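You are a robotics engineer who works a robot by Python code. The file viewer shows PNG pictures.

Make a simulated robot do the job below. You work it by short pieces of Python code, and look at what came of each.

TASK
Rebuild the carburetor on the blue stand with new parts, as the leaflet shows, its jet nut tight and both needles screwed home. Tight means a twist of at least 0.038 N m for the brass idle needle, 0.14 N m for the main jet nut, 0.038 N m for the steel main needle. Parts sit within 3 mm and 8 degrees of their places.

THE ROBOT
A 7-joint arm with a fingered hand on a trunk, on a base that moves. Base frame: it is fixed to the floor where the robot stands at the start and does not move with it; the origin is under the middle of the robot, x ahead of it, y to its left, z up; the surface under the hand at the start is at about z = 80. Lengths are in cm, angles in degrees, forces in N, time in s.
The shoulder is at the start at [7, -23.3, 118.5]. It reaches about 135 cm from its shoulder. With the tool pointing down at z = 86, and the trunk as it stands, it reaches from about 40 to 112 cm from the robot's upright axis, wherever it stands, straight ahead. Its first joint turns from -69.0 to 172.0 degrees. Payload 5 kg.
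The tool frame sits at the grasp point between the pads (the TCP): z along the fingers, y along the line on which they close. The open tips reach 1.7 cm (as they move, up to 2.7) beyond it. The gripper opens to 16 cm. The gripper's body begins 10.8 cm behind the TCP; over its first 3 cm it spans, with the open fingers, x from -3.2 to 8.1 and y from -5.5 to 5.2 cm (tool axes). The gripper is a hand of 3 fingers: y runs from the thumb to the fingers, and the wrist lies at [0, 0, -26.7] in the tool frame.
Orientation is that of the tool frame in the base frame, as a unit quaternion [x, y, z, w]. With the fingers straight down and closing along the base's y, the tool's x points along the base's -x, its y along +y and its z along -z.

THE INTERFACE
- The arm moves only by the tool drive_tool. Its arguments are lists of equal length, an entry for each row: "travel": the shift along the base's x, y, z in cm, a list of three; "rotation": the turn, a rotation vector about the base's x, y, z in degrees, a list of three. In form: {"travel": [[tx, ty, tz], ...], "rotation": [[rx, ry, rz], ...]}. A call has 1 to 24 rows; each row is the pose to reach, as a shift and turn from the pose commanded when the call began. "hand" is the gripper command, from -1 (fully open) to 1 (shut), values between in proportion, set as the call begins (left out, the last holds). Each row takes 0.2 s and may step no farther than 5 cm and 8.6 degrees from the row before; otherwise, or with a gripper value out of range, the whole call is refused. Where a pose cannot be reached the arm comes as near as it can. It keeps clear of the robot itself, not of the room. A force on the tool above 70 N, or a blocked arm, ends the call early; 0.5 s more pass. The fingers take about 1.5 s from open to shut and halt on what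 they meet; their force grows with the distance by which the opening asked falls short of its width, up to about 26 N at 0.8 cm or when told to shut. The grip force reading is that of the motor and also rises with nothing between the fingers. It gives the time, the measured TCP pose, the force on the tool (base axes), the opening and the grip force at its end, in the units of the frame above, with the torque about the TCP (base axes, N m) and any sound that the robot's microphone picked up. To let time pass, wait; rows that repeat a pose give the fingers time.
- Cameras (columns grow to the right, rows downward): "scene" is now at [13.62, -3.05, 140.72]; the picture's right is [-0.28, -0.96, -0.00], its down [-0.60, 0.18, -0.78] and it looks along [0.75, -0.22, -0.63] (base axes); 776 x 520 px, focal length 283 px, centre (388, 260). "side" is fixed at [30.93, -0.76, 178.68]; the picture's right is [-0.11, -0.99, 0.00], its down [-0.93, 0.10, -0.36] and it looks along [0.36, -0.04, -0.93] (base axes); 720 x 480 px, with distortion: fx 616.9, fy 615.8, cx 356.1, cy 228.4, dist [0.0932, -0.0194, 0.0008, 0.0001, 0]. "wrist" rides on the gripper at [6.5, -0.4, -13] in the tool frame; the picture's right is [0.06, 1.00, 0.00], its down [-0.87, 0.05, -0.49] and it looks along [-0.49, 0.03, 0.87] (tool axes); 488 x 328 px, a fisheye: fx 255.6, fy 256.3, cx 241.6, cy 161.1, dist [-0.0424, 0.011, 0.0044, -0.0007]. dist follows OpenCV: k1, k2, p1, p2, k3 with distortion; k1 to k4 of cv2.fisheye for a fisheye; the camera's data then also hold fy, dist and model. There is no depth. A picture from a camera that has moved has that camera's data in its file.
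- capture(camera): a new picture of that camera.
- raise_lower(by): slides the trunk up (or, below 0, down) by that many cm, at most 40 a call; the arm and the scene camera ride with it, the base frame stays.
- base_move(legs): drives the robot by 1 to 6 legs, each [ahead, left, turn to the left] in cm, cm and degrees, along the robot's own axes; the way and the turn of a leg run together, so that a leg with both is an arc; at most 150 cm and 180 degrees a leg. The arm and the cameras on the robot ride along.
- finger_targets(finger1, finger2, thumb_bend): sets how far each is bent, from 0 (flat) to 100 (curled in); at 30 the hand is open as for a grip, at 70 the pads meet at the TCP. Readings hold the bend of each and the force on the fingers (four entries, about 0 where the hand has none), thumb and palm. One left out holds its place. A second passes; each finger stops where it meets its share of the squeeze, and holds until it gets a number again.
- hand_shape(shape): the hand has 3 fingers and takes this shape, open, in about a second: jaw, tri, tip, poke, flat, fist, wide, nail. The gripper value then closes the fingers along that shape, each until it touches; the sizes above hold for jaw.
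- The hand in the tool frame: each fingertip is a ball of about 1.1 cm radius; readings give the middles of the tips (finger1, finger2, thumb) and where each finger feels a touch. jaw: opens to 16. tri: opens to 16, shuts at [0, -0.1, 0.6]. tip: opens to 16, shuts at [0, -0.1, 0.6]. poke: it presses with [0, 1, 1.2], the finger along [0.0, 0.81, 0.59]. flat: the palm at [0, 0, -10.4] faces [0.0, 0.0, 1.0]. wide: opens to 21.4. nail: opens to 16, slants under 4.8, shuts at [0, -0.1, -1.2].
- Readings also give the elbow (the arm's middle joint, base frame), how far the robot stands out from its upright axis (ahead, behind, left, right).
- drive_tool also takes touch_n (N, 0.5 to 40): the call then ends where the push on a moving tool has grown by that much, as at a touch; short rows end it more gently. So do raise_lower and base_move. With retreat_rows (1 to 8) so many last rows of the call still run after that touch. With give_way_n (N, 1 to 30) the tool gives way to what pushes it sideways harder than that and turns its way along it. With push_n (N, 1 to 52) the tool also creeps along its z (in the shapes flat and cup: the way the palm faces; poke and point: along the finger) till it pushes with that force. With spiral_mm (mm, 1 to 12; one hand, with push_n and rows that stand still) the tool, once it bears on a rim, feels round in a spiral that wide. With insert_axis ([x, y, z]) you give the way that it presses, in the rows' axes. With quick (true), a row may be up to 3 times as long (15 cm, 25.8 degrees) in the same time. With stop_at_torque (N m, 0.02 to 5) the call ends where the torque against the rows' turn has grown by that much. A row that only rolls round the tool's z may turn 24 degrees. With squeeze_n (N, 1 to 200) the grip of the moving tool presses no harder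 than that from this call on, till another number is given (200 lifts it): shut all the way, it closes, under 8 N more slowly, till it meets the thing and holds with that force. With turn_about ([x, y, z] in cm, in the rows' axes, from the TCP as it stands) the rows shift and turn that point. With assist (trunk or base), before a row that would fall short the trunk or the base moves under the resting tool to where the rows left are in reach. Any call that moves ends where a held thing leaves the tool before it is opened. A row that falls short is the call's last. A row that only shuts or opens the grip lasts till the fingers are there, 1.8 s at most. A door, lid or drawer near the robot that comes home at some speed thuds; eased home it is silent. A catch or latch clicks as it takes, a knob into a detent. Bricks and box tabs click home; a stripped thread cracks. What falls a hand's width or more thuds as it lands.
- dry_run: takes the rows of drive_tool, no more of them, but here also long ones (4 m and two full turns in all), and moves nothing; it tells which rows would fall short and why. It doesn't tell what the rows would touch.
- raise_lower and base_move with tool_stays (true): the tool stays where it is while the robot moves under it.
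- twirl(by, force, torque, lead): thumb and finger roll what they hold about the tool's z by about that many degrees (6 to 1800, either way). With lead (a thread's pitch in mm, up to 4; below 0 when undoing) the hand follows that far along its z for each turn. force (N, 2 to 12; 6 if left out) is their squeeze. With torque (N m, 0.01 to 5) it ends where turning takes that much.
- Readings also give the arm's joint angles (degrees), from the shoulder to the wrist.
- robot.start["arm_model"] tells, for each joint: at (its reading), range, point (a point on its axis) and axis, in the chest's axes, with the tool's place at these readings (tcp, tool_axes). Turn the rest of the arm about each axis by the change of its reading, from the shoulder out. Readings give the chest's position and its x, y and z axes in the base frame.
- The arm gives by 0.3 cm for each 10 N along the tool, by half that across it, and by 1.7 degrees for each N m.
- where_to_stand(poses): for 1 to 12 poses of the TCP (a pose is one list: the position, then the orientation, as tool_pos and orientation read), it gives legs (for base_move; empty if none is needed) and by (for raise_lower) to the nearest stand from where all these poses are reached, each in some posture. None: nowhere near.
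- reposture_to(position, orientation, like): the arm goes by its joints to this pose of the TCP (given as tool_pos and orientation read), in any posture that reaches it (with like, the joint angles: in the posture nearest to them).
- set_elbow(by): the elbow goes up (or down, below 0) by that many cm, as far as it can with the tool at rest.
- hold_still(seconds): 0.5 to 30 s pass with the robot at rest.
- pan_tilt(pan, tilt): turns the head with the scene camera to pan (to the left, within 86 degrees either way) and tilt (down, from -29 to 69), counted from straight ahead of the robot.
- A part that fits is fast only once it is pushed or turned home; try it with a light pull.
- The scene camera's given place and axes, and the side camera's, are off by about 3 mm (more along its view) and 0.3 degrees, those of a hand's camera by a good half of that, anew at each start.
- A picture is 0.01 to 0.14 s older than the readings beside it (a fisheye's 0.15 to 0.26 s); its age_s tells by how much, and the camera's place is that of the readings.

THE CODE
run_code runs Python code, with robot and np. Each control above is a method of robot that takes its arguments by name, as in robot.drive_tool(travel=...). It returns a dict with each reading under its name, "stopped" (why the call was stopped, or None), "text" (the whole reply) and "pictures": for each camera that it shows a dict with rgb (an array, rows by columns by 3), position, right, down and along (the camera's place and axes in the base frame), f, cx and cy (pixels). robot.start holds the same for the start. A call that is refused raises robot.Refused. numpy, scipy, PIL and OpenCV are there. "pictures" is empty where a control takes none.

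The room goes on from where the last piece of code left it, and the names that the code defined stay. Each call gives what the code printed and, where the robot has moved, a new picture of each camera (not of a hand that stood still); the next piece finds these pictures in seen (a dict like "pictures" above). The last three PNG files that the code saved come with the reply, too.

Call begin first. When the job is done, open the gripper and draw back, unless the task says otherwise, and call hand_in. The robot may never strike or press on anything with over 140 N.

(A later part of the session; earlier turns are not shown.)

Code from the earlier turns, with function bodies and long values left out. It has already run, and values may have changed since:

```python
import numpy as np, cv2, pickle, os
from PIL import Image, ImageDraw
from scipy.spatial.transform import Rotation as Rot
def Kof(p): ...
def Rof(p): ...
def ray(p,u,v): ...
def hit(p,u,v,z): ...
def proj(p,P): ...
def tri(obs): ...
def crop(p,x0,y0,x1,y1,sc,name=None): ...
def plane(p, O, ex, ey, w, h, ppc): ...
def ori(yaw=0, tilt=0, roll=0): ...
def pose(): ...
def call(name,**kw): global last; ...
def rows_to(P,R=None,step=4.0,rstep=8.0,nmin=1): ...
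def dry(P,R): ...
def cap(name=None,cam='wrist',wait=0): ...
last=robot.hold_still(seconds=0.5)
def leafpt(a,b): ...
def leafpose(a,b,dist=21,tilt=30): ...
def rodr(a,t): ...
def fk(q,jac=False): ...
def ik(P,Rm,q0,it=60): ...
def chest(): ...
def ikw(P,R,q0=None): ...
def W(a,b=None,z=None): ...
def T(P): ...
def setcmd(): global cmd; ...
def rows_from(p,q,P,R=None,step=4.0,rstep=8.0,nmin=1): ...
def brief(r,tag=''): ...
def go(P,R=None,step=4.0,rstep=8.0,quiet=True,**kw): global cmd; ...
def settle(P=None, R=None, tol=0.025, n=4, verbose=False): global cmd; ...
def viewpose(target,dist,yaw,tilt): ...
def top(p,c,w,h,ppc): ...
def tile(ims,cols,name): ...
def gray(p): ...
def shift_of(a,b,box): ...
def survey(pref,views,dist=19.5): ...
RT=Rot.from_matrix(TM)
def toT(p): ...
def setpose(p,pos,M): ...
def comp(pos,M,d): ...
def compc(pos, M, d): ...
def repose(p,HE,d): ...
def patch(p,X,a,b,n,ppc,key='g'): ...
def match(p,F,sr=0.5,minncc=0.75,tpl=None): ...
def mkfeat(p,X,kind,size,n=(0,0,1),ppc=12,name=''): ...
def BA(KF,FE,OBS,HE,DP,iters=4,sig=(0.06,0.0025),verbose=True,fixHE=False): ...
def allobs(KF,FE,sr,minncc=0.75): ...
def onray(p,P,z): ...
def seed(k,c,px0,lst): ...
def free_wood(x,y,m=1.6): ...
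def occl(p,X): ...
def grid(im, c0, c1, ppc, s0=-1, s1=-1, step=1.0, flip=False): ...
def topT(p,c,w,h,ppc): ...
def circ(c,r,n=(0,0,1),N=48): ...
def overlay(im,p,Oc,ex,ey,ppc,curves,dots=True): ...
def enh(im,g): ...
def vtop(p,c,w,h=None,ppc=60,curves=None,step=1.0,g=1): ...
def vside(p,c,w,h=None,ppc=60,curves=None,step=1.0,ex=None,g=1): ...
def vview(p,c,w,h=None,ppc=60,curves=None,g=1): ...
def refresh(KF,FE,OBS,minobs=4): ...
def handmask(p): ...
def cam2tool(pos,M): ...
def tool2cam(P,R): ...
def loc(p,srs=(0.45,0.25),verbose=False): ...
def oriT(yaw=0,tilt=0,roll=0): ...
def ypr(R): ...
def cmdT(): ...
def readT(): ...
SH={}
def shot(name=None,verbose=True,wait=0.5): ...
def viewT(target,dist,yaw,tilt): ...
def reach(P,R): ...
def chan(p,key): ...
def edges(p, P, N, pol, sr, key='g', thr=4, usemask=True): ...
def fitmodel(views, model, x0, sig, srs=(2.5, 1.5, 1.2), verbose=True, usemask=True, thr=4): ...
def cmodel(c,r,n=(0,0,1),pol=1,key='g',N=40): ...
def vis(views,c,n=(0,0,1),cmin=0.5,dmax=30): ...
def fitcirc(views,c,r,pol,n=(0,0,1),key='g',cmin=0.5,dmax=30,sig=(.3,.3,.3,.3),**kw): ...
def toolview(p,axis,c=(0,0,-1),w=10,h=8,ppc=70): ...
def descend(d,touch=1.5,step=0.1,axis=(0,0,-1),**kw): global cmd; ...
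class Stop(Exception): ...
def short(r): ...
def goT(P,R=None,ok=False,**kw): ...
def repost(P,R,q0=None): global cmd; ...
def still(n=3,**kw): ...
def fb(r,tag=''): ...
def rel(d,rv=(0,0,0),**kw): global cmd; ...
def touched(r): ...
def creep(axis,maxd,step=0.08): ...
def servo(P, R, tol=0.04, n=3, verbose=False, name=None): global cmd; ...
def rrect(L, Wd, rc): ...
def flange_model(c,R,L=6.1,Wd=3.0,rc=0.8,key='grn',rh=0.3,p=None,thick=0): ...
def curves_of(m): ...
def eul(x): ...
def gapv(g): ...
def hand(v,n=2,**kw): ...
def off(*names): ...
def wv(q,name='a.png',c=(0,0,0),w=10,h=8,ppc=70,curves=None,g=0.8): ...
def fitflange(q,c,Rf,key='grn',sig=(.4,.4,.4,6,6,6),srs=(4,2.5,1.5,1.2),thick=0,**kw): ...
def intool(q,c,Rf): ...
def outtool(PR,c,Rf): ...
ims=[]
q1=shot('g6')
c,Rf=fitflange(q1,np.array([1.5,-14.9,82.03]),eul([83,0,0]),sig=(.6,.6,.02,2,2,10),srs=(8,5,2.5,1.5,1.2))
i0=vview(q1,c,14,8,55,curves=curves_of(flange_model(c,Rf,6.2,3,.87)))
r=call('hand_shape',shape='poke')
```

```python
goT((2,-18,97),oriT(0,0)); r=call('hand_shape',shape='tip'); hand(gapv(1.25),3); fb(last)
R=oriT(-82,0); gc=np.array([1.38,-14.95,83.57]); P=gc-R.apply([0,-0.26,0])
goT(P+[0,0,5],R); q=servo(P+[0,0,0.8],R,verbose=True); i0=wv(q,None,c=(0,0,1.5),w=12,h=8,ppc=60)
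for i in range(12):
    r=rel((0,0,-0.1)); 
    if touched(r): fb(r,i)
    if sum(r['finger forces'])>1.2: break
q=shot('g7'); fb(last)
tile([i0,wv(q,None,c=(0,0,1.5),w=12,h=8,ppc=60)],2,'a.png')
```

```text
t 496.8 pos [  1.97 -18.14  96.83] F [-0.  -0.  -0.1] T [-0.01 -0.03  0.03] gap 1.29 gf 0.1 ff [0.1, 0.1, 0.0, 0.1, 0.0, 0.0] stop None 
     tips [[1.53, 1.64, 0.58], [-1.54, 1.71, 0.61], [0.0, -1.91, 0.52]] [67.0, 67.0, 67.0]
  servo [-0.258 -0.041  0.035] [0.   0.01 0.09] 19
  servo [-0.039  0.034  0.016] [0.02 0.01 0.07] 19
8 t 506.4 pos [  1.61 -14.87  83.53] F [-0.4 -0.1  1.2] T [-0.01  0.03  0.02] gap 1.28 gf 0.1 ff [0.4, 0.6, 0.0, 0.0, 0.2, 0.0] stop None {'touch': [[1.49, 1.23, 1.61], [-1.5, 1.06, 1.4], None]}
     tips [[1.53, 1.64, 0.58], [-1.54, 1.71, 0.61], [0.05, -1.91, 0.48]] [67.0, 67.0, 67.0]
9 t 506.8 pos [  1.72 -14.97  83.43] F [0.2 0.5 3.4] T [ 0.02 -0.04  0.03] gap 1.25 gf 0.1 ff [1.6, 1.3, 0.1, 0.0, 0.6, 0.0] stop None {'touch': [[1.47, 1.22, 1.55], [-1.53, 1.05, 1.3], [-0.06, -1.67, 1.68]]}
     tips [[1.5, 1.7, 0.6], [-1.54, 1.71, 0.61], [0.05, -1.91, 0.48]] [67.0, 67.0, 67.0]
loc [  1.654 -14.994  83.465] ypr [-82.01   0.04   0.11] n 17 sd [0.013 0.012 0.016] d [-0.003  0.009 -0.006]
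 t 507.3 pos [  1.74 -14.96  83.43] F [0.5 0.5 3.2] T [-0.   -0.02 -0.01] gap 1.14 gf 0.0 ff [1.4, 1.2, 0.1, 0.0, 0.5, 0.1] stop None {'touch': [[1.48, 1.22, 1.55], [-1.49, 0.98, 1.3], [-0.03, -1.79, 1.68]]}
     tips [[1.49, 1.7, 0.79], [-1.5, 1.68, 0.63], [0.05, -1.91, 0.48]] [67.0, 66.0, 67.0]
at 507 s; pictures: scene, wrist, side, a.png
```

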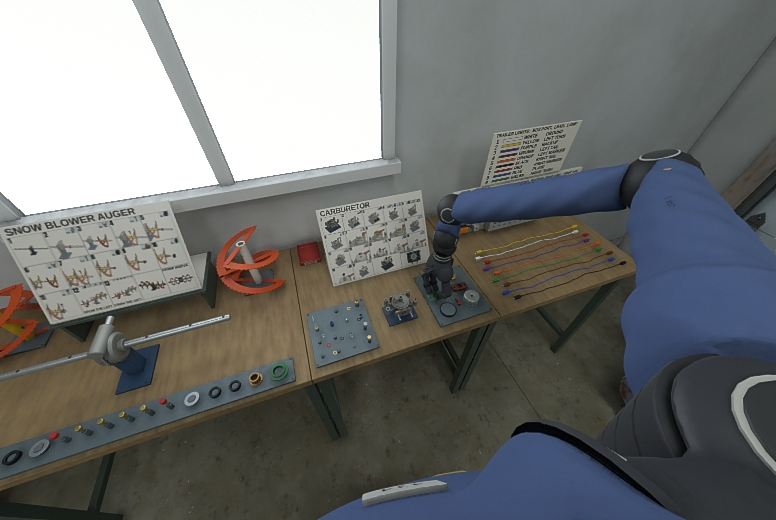

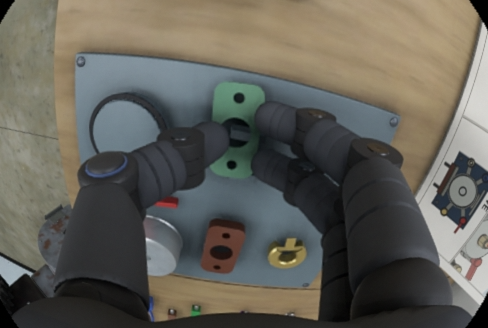

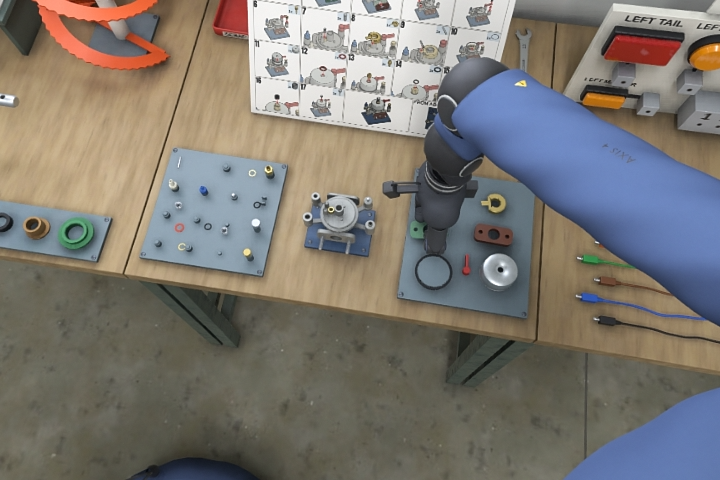

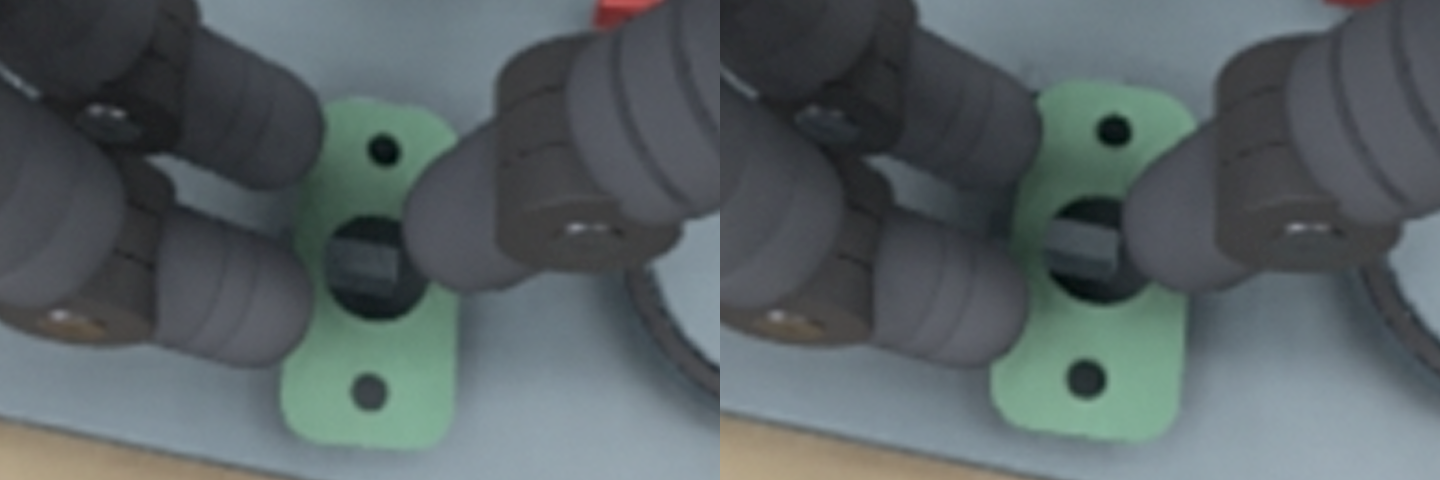

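```python
def tl(r,tag=''):
    print(tag,'t',r['time'],'z',round(T(r['tool_pos'])[2],2),'gap',r['finger_gap'],'gf',r['gripper_force'],'ff',[r['finger forces'][i] for i in(0,1,4)],'touch',r.get('touch'),r['stopped'] or '')
r=still(8,push_n=2,hand=1,squeeze_n=4); tl(r); print(r['fingertips'])
r=still(4); tl(r); q0=shot('g8')
r=rel((0,0,0.3)); tl(r); r=rel((0,0,0.3)); tl(r); q=shot('g9'); tl(last); print(last['fingertips'])
for i in range(4):
    r=call('hold_still',seconds=5); tl(r); print('   shift',shift_of(q,cap(),(218,80,262,105)))
q2=shot('g10')
tile([wv(q0,None,c=(0,0,1.5),w=12,h=8,ppc=60),wv(q2,None,c=(0,0,1.5),w=12,h=8,ppc=60)],2,'a.png')
```

```text
t 509.1 z 83.69 gap 0.78 gf 4.1 ff [1.8, 2.2, 6.2] touch [[1.86, 1.3, 1.73], [-1.36, 1.04, 1.59], [-0.42, -1.68, 1.62]] 
[[1.5, 1.44, 0.57], [-1.51, 1.22, 0.5], [-0.03, -1.48, 0.48]]
 t 509.9 z 83.69 gap 0.78 gf 3.9 ff [1.8, 2.0, 6.1] touch [[1.83, 1.27, 1.61], [-1.39, 1.12, 1.51], [-0.36, -1.78, 1.77]] 
loc [  1.621 -15.046  83.597] ypr [-82.04   0.02   0.02] n 18 sd [0.013 0.012 0.015] d [-0.017 -0.054  0.064]
 t 510.9 z 83.86 gap 0.77 gf 4.5 ff [1.8, 1.9, 4.5] touch [[1.82, 1.34, 1.66], [-1.22, 1.11, 1.54], [-0.4, -1.71, 1.76]] 
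 t 511.6 z 84.05 gap 0.77 gf 3.4 ff [1.7, 1.9, 4.6] touch [[1.82, 1.31, 1.79], [-1.16, 1.09, 1.63], [-0.46, -1.72, 1.7]] 
loc [  1.617 -15.007  84.127] ypr [-82.04   0.04   0.03] n 16 sd [0.013 0.012 0.016] d [-0.015  0.005 -0.015]
 t 512.1 z 84.09 gap 0.77 gf 3.8 ff [1.7, 1.9, 4.5] touch [[1.79, 1.35, 1.72], [-1.13, 1.16, 1.57], [-0.45, -1.75, 1.74]] 
[[1.5, 1.44, 0.57], [-1.56, 1.29, 0.57], [0.04, -1.39, 0.59]]
 t 517.1 z 84.08 gap 0.77 gf 4.3 ff [1.8, 2.0, 4.5] touch [[1.86, 1.32, 1.76], [-1.22, 1.09, 1.58], [-0.39, -1.75, 1.75]] 
   shift [0.001 0.006]
 t 522.1 z 84.08 gap 0.77 gf 4.5 ff [1.8, 1.9, 4.6] touch [[1.84, 1.26, 1.72], [-1.17, 1.11, 1.54], [-0.38, -1.73, 1.68]] 
   shift [ 0.014 -0.019]
 t 527.1 z 84.08 gap 0.77 gf 4.6 ff [1.7, 1.8, 4.5] touch [[1.78, 1.28, 1.65], [-1.19, 1.09, 1.62], [-0.43, -1.66, 1.68]] 
   shift [0.014 0.004]
 t 532.1 z 84.08 gap 0.77 gf 4.1 ff [1.7, 1.9, 4.4] touch [[1.79, 1.35, 1.69], [-1.14, 1.18, 1.64], [-0.43, -1.75, 1.67]] 
   shift [0.011 0.003]
loc [  1.617 -15.004  84.122] ypr [-82.06   0.04   0.01] n 16 sd [0.013 0.012 0.015] d [-0.015  0.003 -0.016]
at 533 s; pictures: scene, wrist, side, a.png
```

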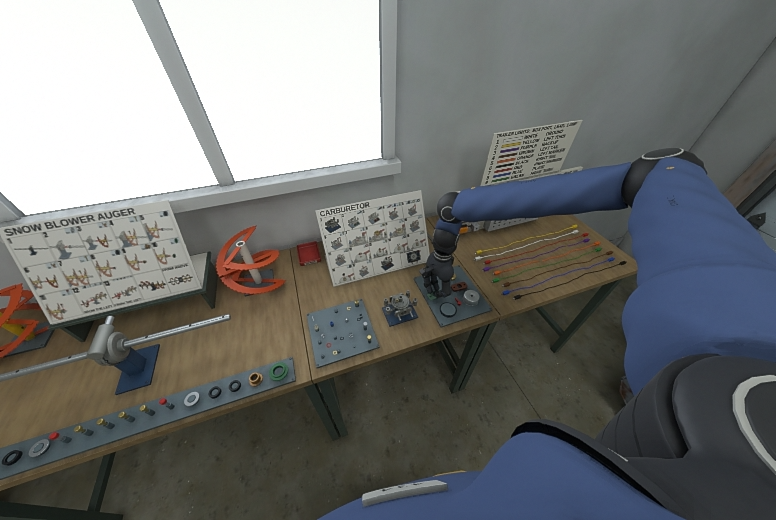

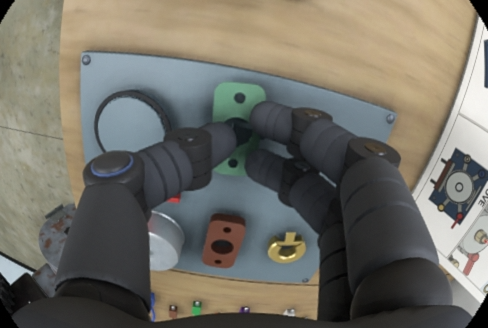

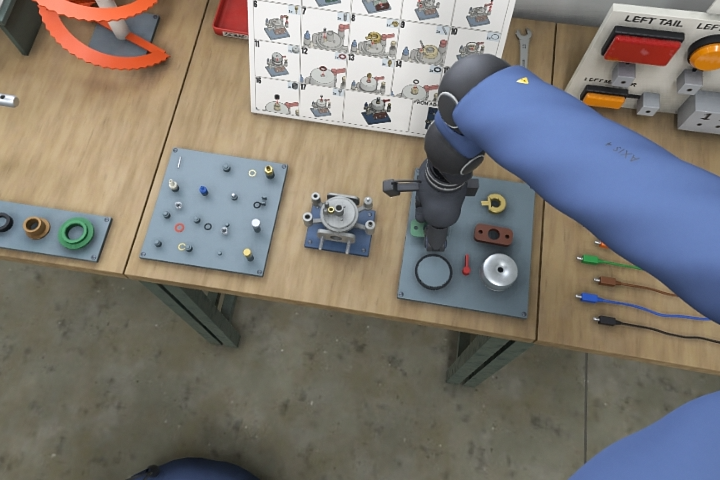

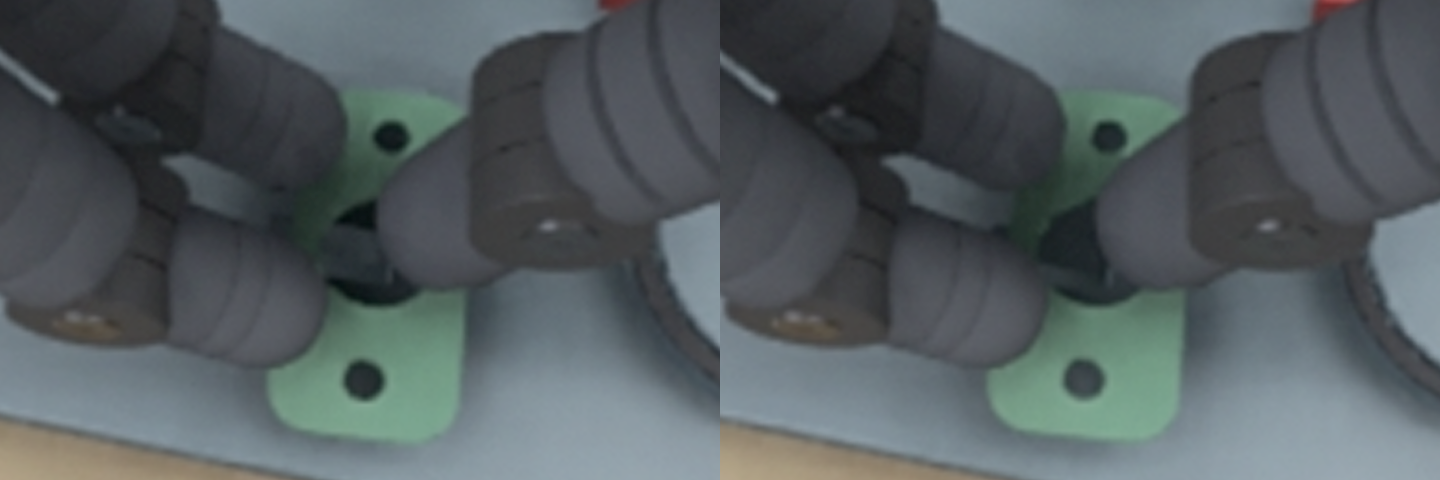

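```python
def raytool(q,u,v,axis,val):
    P,R=q['true']; o=R.inv().apply(q['position']-P); d=R.inv().apply(ray(q,u,v)); return o+d*(val-o[axis])/d[axis]
for nm,u,v,x in[('th mid',106,165,1.35),('th dist',187,138,1.15),('f1 mid',376,152,2.7),('f1 dist',312,114,2.6),('f2 dist',299,168,-0.4)]:
    print(nm,raytool(q2,u,v,0,x))
P,R=q2['true']
c0=P+R.apply([0,-0.24,1.6]); Rf0=R*Rot.from_euler('xyz',[180,0,-3.8],degrees=True)
c,Rf=fitflange(q2,c0,Rf0,sig=(.3,.3,.05,3,3,4),srs=(4,2.5,1.5,1.2),thr=3); GT=intool(q2,c,Rf); print(GT[0],GT[1].as_euler('ZYX',degrees=True))
wv(q2,c=(0,0,1.5),w=12,h=8,ppc=60,curves=curves_of(flange_model(c,Rf,6.2,3,.87)));
for nm,s_ in[('fingers below',90),('thumb below',-90)]:
    R=oriT(0,76)*Rot.from_euler('z',s_,degrees=True); print(nm,R.apply([0,1,0]),'cam',R.apply([1,0,0]),ikw(W(-8,0,85.3),RT*R,[-9,42,-51,109,57,-3,-64+s_]))
```

```text
th mid [ 1.35  -5.425 -5.031]
th dist [ 1.15  -2.629 -1.803]
f1 mid [ 2.7    4.958 -5.279]
f1 dist [ 2.6    3.385 -1.291]
f2 dist [-0.4    3.173 -1.445]
  fit [-0.079  0.212  0.191  1.059 -1.067 -6.249] n 68 med 0.11
[ 0.22  -0.289  1.409] [  2.441   0.885 178.791]
fingers below [0.242 0.    0.97 ] cam [-0.  1. -0.] (array([-13.912,  44.307, -44.998, 119.668,  49.111, -20.533,  22.304]), np.float64(5.555269380935874e-16), np.float64(24.331578865024753))
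thumb below [-0.242  0.    -0.97 ] cam [-0. -1. -0.] (array([  -4.558,   49.438,  -59.148,  119.163,   58.459,  -23.037, -154.908]), np.float64(2.5294462610310645e-15), np.float64(17.091734982003146))
at 533 s; pictures: a.png
```

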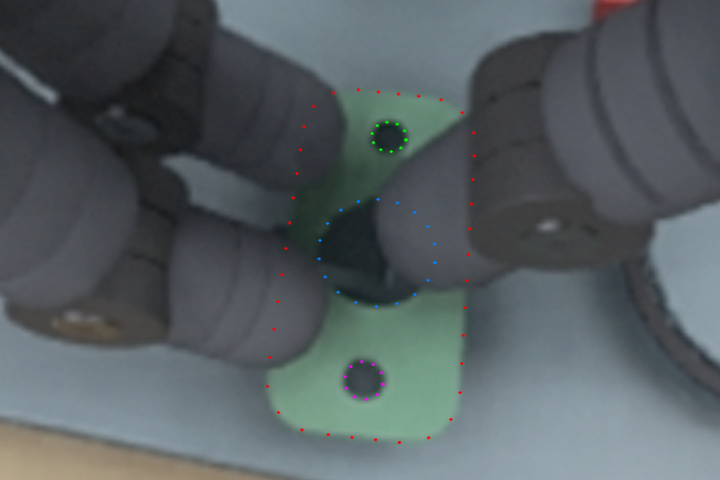

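```python
GT=(np.array([0.12,-0.29,1.6]),Rot.from_euler('ZYX',[3.0,1.5,180],degrees=True))
R=oriT(-87,0); tgt=np.array([2.12,-16.5,82.03]); P=tgt-R.apply(GT[0])
goT(cmdT()[0]+[0,0,0.5]); q=servo(P+[0,0,0.5],R); tl(last)
for i in range(8):
    r=rel((0,0,-0.1)); 
    if abs(r['finger forces'][4]-4.5)>0.6 or abs(r['finger forces'][1]-1.9)>0.35: break
tl(r); r=hand(gapv(1.8),3); tl(r); goT(cmdT()[0]+[0,0,3],step=0.6); goT((2,-17,95),oriT(-20,0))
def ft(f1=None,f2=None,th=None):
    kw={k:float(v) for k,v in(('finger1',f1),('finger2',f2),('thumb_bend',th)) if v is not None}
    r=call('finger_targets',**kw)
    if r['stopped']: setcmd()
    return r
call('hand_shape',shape='tip'); ims=[]
for f,t in[(70,40),(73,45),(76,50),(79,55),(82,35),(86,25),(60,72),(55,75),(50,78),(45,82)]:
    ft(f,f,t); r=call('hold_still',seconds=0.7); print(f,t,r['fingertips'],r['bend'],r['finger_gap'])
    if f in(76,79,55,50): SH[f'ft{f}']=shot(verbose=False); ims.append(enh(np.array(crop(SH[f'ft{f}'],0,60,488,328,1.6)),0.6))
tile(ims,2,'a.png')
```

```text
t 535.5 z 84.27 gap 0.77 gf 3.6 ff [1.7, 2.0, 4.5] touch [[1.73, 1.23, 1.75], [-1.24, 1.12, 1.57], [-0.41, -1.69, 1.71]] 
 t 538.1 z 83.66 gap 0.77 gf 4.0 ff [1.6, 1.9, 5.9] touch [[1.84, 1.36, 1.61], [-1.07, 1.25, 1.74], [-0.35, -1.61, 1.63]] 
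 t 539.6 z 83.64 gap 1.82 gf 0.1 ff [0.2, 0.1, 0.8] touch [None, None, [-0.02, -1.79, 1.46]] 
70 40 [[1.53, 6.28, 1.23], [-1.48, 6.45, 1.24], [0.05, -9.01, 0.32]] [43.0, 43.0, 35.0] 13.96
73 45 [[1.49, 3.97, 1.24], [-1.46, 4.23, 1.19], [0.0, -7.46, 0.64]] [53.0, 53.0, 45.0] 10.16
76 50 [[1.46, 2.13, 0.77], [-1.43, 2.22, 0.7], [0.03, -5.54, 0.57]] [64.0, 64.0, 48.0] 6.21
79 55 [[1.51, -0.41, -0.23], [-1.46, -0.46, -0.34], [0.02, -4.19, 0.48]] [77.0, 77.0, 55.0] 2.71
82 35 [[1.47, -0.97, -1.02], [-1.51, -1.13, -1.22], [0.03, -7.15, 0.41]] [80.0, 81.0, 34.0] 5.05
86 25 [[1.58, -1.57, -1.68], [-1.51, -1.7, -1.94], [-0.03, -8.69, 0.65]] [84.0, 85.0, 31.0] 6.17
60 72 [[1.47, -0.07, -0.52], [-1.5, -0.12, -0.52], [0.04, -6.55, 1.22]] [76.0, 77.0, 59.0] 5.33
55 75 [[1.51, 1.97, 0.57], [-1.49, 1.81, 0.27], [-0.02, -2.42, 1.11]] [66.0, 67.0, 69.0] 3.24
50 78 [[1.54, 4.06, 0.73], [-1.47, 4.14, 0.72], [0.02, 0.12, 0.0]] [55.0, 55.0, 74.0] 2.91
45 82 [[1.52, 5.95, 0.57], [-1.56, 6.02, 0.63], [0.01, 1.06, -0.82]] [45.0, 45.0, 82.0] 3.94
at 566 s; pictures: scene, wrist, side, a.png
```

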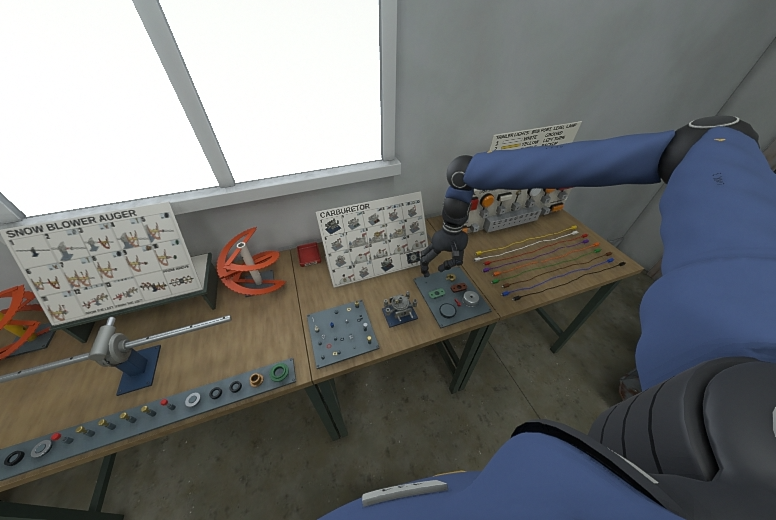

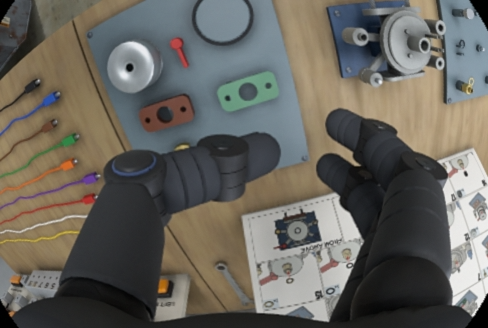

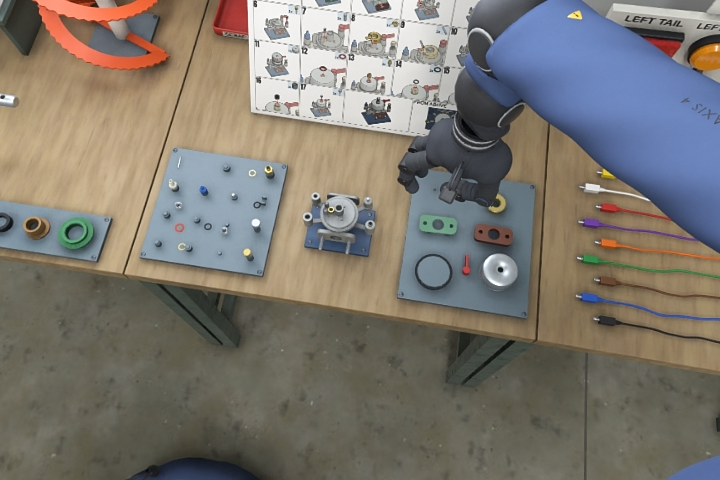

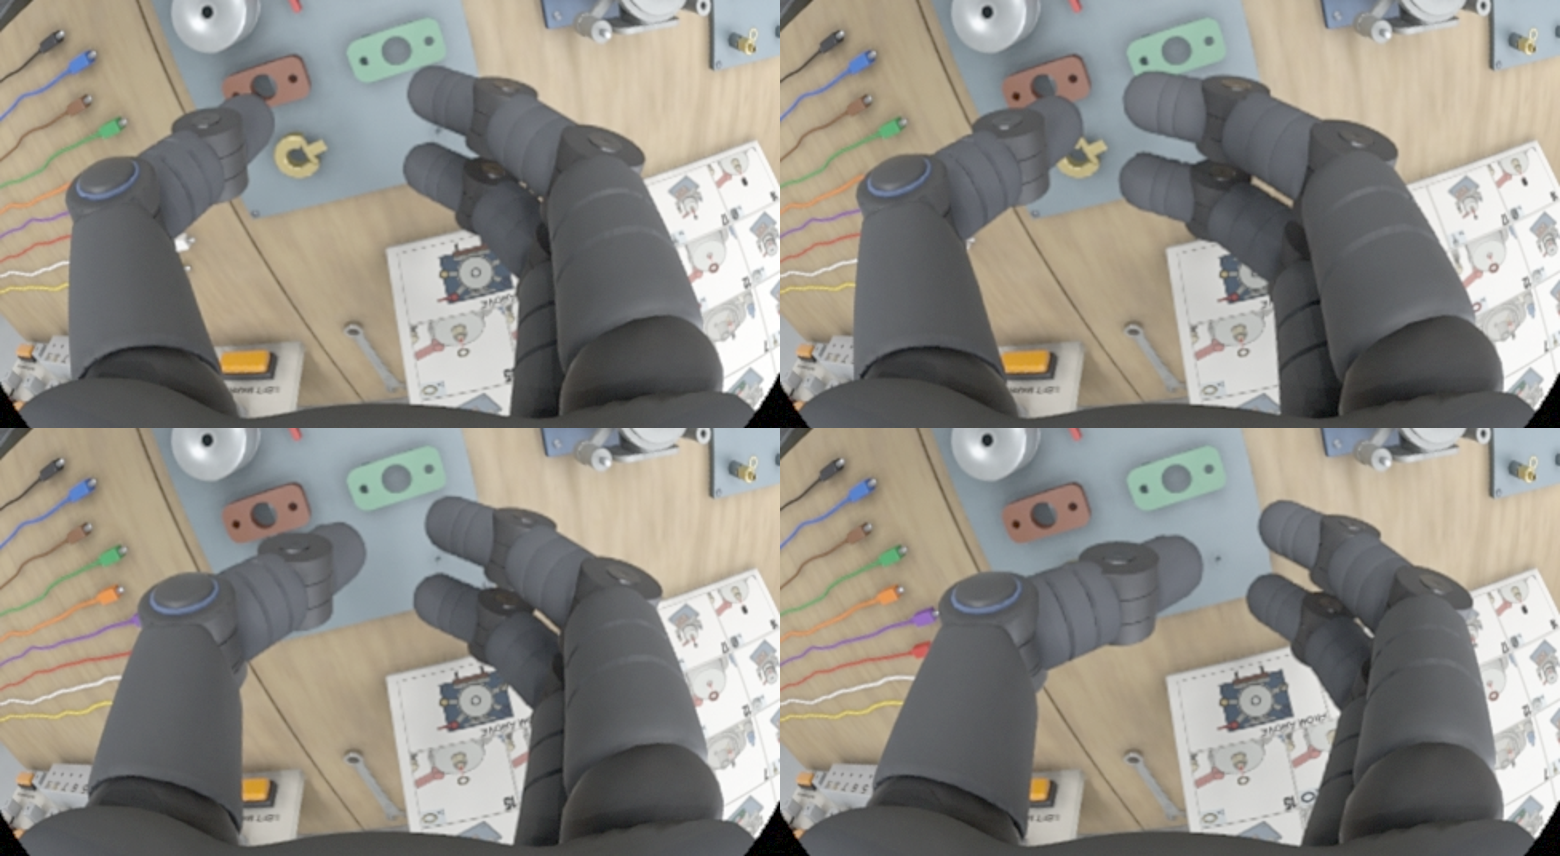

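```python
def ftw(f1=None,f2=None,th=None,n=4):
    for i in range(n):
        r=ft(f1,f2,th)
        if all(v is None or abs(b-v)<1.2 for b,v in zip(r['bend'],(f1,f2,th))): break
    return call('hold_still',seconds=0.5)
goT((2.1,-16.5,87),oriT(45,0)); q1=shot('g11')
c,Rf=fitflange(q1,np.array([2.12,-16.5,82.03]),eul([90,0,0]),sig=(.6,.6,.005,.3,.3,10),srs=(6,4,2.5,1.5,1.2)); print(c,Rf.as_euler('ZYX',degrees=True)); GS=(c,Rf)
i0=vview(q1,c,12,8,60,curves=curves_of(flange_model(c,Rf,6.2,3,.87)))
r=ftw(59.5,59.5,73.5); print(r['fingertips'],r['bend'])
tp=np.array(r['fingertips']); fm=tp[:2].mean(0); th=tp[2]
a=np.degrees(np.arctan2(fm[2]-th[2]-0.05,fm[1]-th[1])); print('tilt',a,'dist',np.linalg.norm(fm-th))
Image.fromarray(i0).save('a.png')
```

```text
loc [  2.217 -16.498  87.118] ypr [45.22 -0.24  0.24] n 35 sd [0.011 0.01  0.011] d [-0.034 -0.098 -0.002]
  fit [ 0.337  0.163  0.001 -0.025 -0.147  2.446] n 107 med 0.11
[  2.457 -16.337  82.031] [92.446  0.028 -0.147]
[[1.49, 3.24, 0.69], [-1.46, 3.33, 0.71], [0.11, -0.61, 0.15]] [59.0, 59.0, 73.0]
tilt 7.315036399185053 dist 3.934787160698784
at 573 s; pictures: scene, wrist, side, a.png
```

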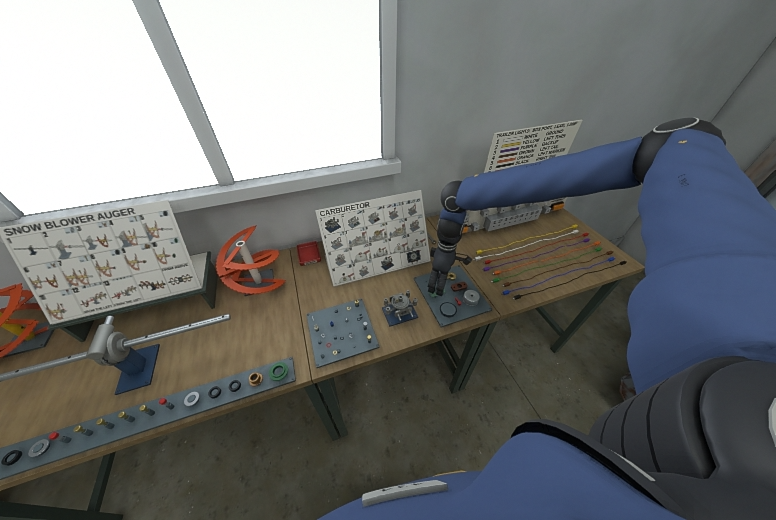

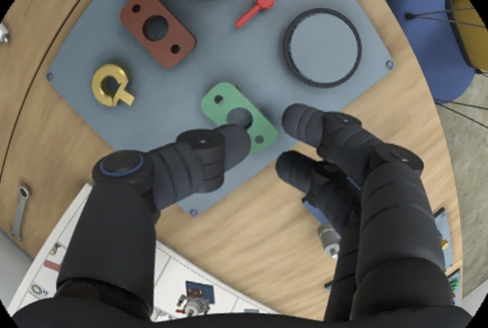

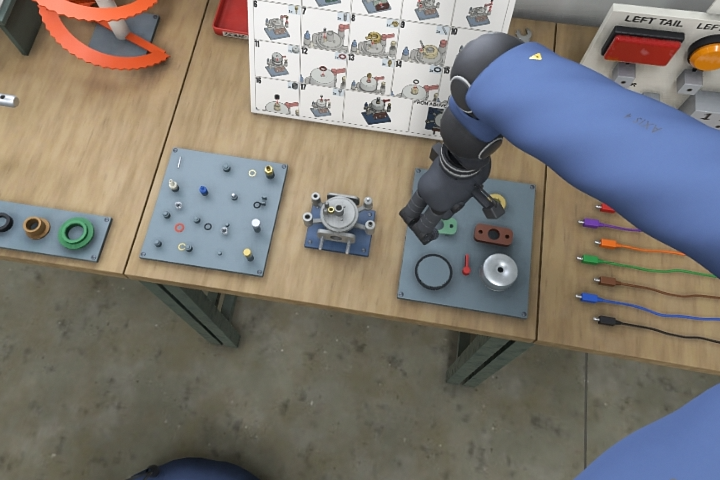

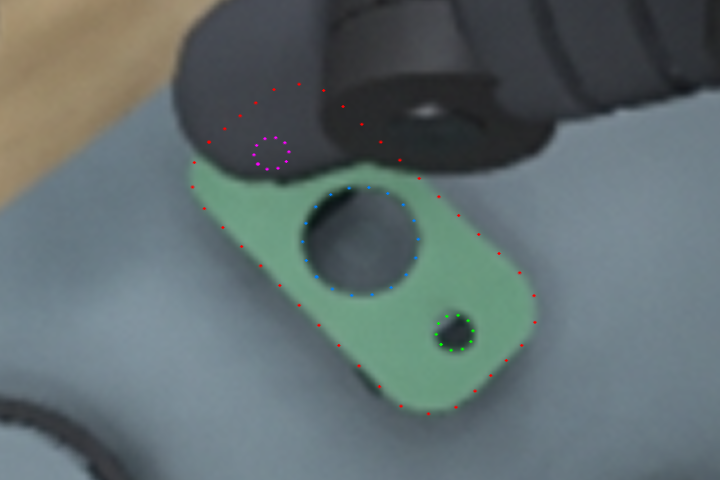

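```python
r=ftw(60.3,60.3,74); print(r['fingertips'],r['bend'])
tp=np.array(r['fingertips']); fm=tp[:2].mean(0); th=tp[2]; mid=(fm+th)/2; mid[0]=0; print(np.linalg.norm(fm-th),mid)
def Rw(ax,a): return Rot.from_euler(ax,a,degrees=True)
R=Rw('z',2.4)*Rw('y',9.5)*oriT(90,0); print('level?',R.apply(fm-th))
P=np.array([2.46+0.03,-16.34,82.03+1.0])-R.apply(mid)
goT(P+[0,0,3],R); q=servo(P+[0,0,0.5],R,verbose=True)
for i in range(9):
    r=rel((0,0,-0.1)); 
    if touched(r): tl(r,i)
    if sum(r['finger forces'])>0.9: break
q0=shot(); 
r=ft(65,65,77); tl(r); r=call('hold_still',seconds=1); tl(r); print(r['fingertips'],r['bend'])
r=rel((0,0,0.25)); tl(r); r=rel((0,0,0.3)); tl(r); r=call('hold_still',seconds=2); q=shot('g12'); tl(last); print(last['fingertips'],last['bend'])
tile([wv(q0,None,c=(0,1.3,1.5),w=12,h=8,ppc=60),wv(q,None,c=(0,1.3,1.5),w=12,h=8,ppc=60)],2,'a.png')
```

```text
[[1.42, 3.11, 0.69], [-1.43, 3.05, 0.56], [0.03, -0.42, 0.05]] [60.0, 60.0, 74.0]
3.5470903568981718 [0.    1.33  0.338]
level? [-3.545 -0.114  0.011]
  servo [-0.232 -0.026  0.133] [-0.2  -0.19  0.1 ] 8
  servo [-0.055  0.002  0.02 ] [-0.19 -0.17  0.1 ] 8
  servo [-0.047  0.002  0.013] [-0.2  -0.17  0.1 ] 8
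  servo [ 0.038  0.029 -0.013] [-0.2  -0.15  0.12] 8
3 t 582.1 z 83.45 gap 2.36 gf 0.5 ff [0.0, 0.0, 0.4] touch [None, None, [-0.07, -0.41, 1.39]] 
4 t 582.8 z 83.3 gap 2.36 gf 2.1 ff [0.4, 0.6, 3.0] touch [[1.56, 2.56, 1.48], [-1.47, 2.52, 1.52], [0.02, -0.44, 1.29]] 
loc [  3.772 -16.258  83.336] ypr [92.28  0.21  9.67] n 8 sd [0.01  0.013 0.019] d [-0.021  0.019  0.003]
 t 584.2 z 83.26 gap 1.97 gf 4.4 ff [1.2, 1.9, 5.7] touch [[0.94, 2.9, 1.87], [-1.64, 2.83, 1.82], [-0.29, -0.05, 1.08]] 
 t 585.2 z 83.26 gap 1.94 gf 4.6 ff [1.2, 1.6, 5.4] touch [[1.04, 2.91, 1.89], [-1.56, 2.87, 1.78], [-0.22, 0.01, 1.09]] 
[[1.48, 3.0, 0.68], [-1.56, 3.05, 0.85], [-0.04, 0.02, -0.18]] [60.0, 60.0, 76.0]
 t 586.2 z 83.65 gap 1.63 gf 0.1 ff [0.0, 0.1, 0.0] touch None stopped in row 1: the held thing left the tool; the commanded pose is now the measured one
 t 586.7 z 83.94 gap 1.63 gf 0.1 ff [0.1, 0.0, 0.0] touch None 
loc [  3.819 -16.199  83.876] ypr [92.29  0.23  9.65] n 9 sd [0.01  0.014 0.019] d [-0.065  0.012  0.035]
 t 589.2 z 83.91 gap 1.63 gf 0.1 ff [0.1, 0.1, 0.0] touch None 
[[1.54, 2.85, 0.63], [-1.49, 2.89, 0.83], [0.05, 0.18, -0.31]] [61.0, 61.0, 77.0]
at 589 s; pictures: scene, wrist, side, a.png
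```

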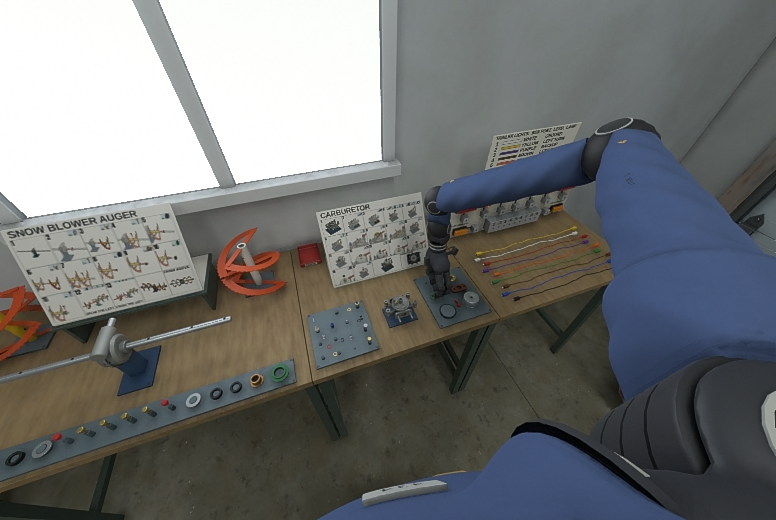

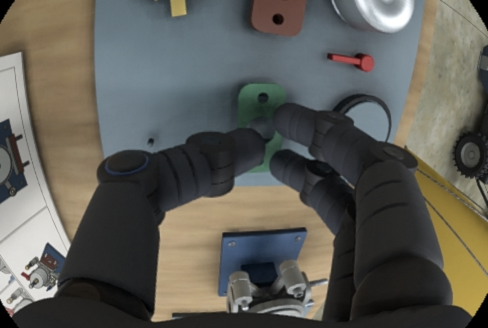

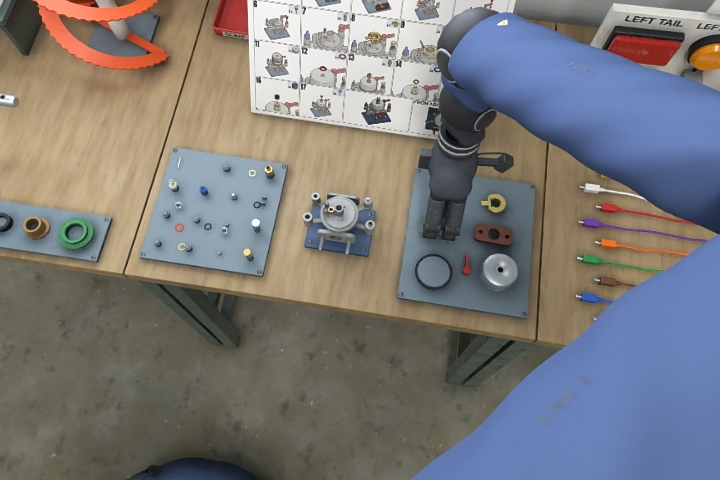

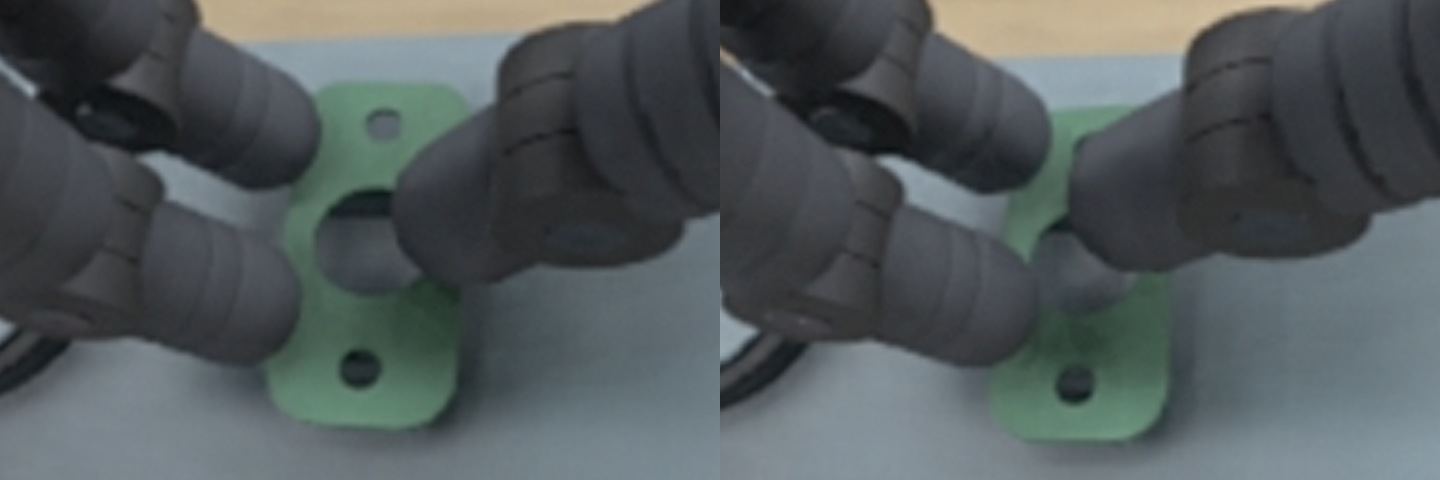

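```python
goT(cmdT()[0]+[0,0,2.5],step=0.8); r=ftw(58.5,58.5,74.3); print(r['fingertips'],r['bend'])
goT((5,-16.5,88),oriT(90,0)); q1=shot('g13')
c,Rf=fitflange(q1,np.array([2.15,-16.35,82.03]),eul([92,0,0]),sig=(.6,.6,.005,.3,.3,10),srs=(6,4,2.5,1.5,1.2)); print(c,Rf.as_euler('ZYX',degrees=True)); GS=(c,Rf)
i0=vview(q1,c,12,8,60,curves=curves_of(flange_model(c,Rf,6.2,3,.87)))
yaw=Rf.as_euler('ZYX',degrees=True)[0]-90; fw=Rw('z',yaw).apply([1,0,0])
th=np.array(last['fingertips'][2]); th[0]=0
R=Rw('z',yaw)*Rw('y',10)*oriT(90,0)
P=c+fw*(1.5+0.55)+[0,0,1.05]-R.apply(th)
goT(P+[0,0,2],R); q=servo(P+[0,0,0.5],R); q0=servo(P+[0,0,-0.05],R,n=1); tl(last)
for i in range(5):
    r=rel(-fw*0.12); tl(r,i)
    if r['finger forces'][4]>0.8: break
q=shot()
tile([i0,wv(q,None,c=(0,1.3,1.5),w=12,h=8,ppc=60)],2,'a.png')
print('fingers',q['true'][0]+q['true'][1].apply(last['fingertips']))
```

```text
[[1.39, 3.54, 0.6], [-1.48, 3.43, 0.68], [-0.07, -0.37, 0.14]] [58.0, 58.0, 74.0]
loc [  4.982 -16.525  87.802] ypr [89.84 -0.22 -0.07] n 26 sd [0.012 0.011 0.016] d [-0.003 -0.03   0.014]
  fit [ 0.071 -0.032  0.001  0.21   0.049  2.223] n 113 med 0.11
[  2.221 -16.382  82.031] [94.223 -0.213  0.037]
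 t 602.3 z 83.3 gap 2.76 gf 0.4 ff [0.0, 0.1, 0.2] touch None 
0 t 602.9 z 83.28 gap 2.74 gf 0.1 ff [0.0, 0.0, 0.1] touch None 
1 t 603.4 z 83.23 gap 2.67 gf 0.3 ff [0.0, 0.0, 0.2] touch None 
2 t 603.9 z 83.16 gap 2.67 gf 0.0 ff [0.0, 0.0, 0.1] touch None 
3 t 604.6 z 83.24 gap 2.67 gf 0.1 ff [0.0, 0.0, 0.1] touch None 
4 t 605.0 z 83.24 gap 2.67 gf 0.0 ff [0.0, 0.1, 0.0] touch None 
loc [  3.281 -16.35   83.211] ypr [94.03 -0.05  9.68] n 7 sd [0.01  0.014 0.019] d [-0.085 -0.078 -0.061]
fingers [[ -0.203 -17.989  83.216]
 [ -0.31  -15.119  83.116]
 [  3.659 -16.374  83.035]]
at 606 s; pictures: scene, wrist, side, a.png
```

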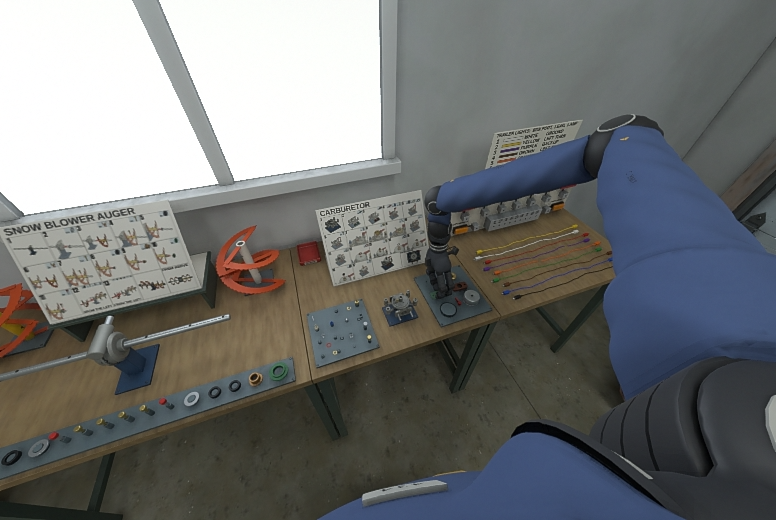

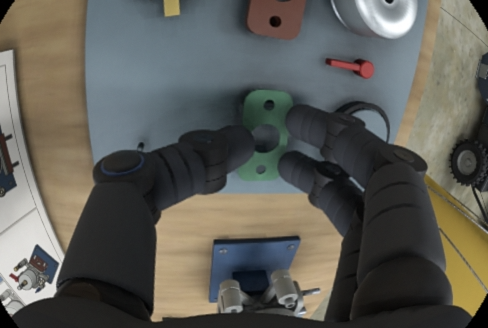

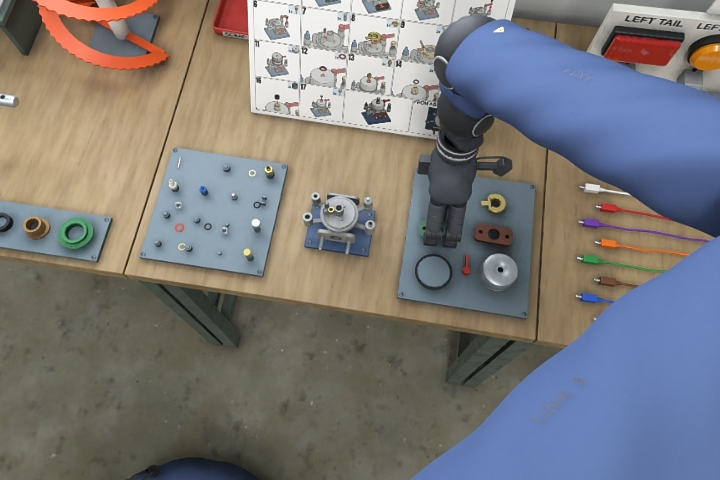

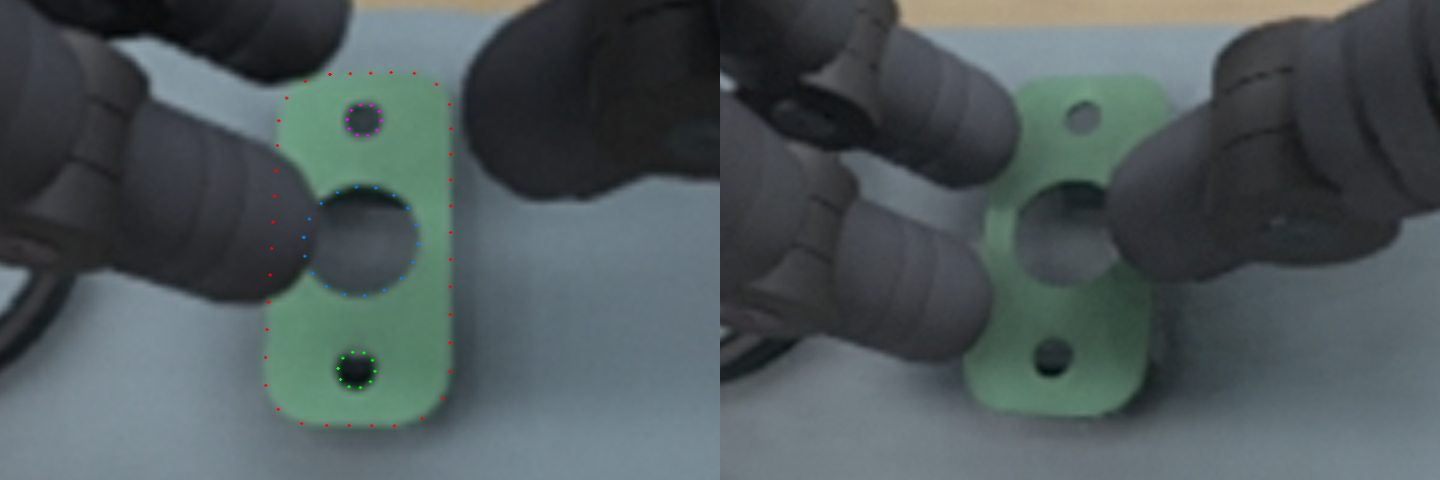

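```python
c,Rf=fitflange(q,GS[0]-fw*0.3,GS[1],sig=(.6,.6,.1,10,3,5),srs=(6,4,2.5,1.5,1.2),thr=3); print(c,Rf.as_euler('ZYX',degrees=True))
rel((0,0,-0.06)); tl(last)
r=ft(66,66,None); tl(r); r=call('hold_still',seconds=1); tl(r); print(r['fingertips'],r['bend'])
q0=shot()
r=rel((0,0,0.25)); tl(r); r=rel((0,0,0.3)); tl(r); r=call('hold_still',seconds=2); q=shot('g12'); tl(last); print(last['fingertips'],last['bend'])
tile([wv(q0,None,c=(0,1.3,1.5),w=12,h=8,ppc=60),wv(q,None,c=(0,1.3,1.5),w=12,h=8,ppc=60)],2,'a.png')
```

```text
fit [-0.344  0.029  0.077 -0.781  0.339 -1.368] n 66 med 0.11
[  1.578 -16.375  82.108] [92.855  0.546  0.424]
 t 606.2 z 83.12 gap 2.67 gf 0.6 ff [0.1, 0.0, 0.2] touch [None, None, [0.06, -0.04, 1.16]] 
 t 607.4 z 83.15 gap 2.44 gf 1.5 ff [0.6, 0.9, 1.1] touch [[1.63, 2.79, 1.74], [-1.43, 2.72, 1.84], [-0.01, 0.15, 1.04]] 
 t 608.4 z 83.14 gap 2.42 gf 1.8 ff [0.5, 0.9, 1.5] touch [[1.49, 2.7, 1.71], [-1.52, 2.85, 1.81], [0.07, 0.1, 1.04]] 
[[1.43, 3.12, 0.82], [-1.48, 3.11, 0.79], [0.02, -0.35, 0.06]] [59.0, 59.0, 73.0]
loc [  3.245 -16.332  83.173] ypr [94.03 -0.05  9.76] n 6 sd [0.01  0.014 0.02 ] d [-0.126  0.011 -0.053]
 t 609.9 z 83.42 gap 2.3 gf 0.0 ff [0.0, 0.0, 0.0] touch None stopped in row 1: the held thing left the tool; the commanded pose is now the measured one
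 t 610.6 z 83.82 gap 2.3 gf 0.2 ff [0.1, 0.0, 0.0] touch None 
loc [  3.169 -16.255  83.764] ypr [94.04 -0.18  9.79] n 8 sd [0.01  0.014 0.02 ] d [-0.044 -0.     0.03 ]
 t 613.1 z 83.81 gap 2.3 gf 0.0 ff [0.0, 0.1, 0.1] touch None 
[[1.43, 3.12, 0.82], [-1.48, 3.11, 0.79], [0.02, -0.35, 0.06]] [60.0, 60.0, 73.0]
at 613 s; pictures: scene, wrist, side, a.png
```

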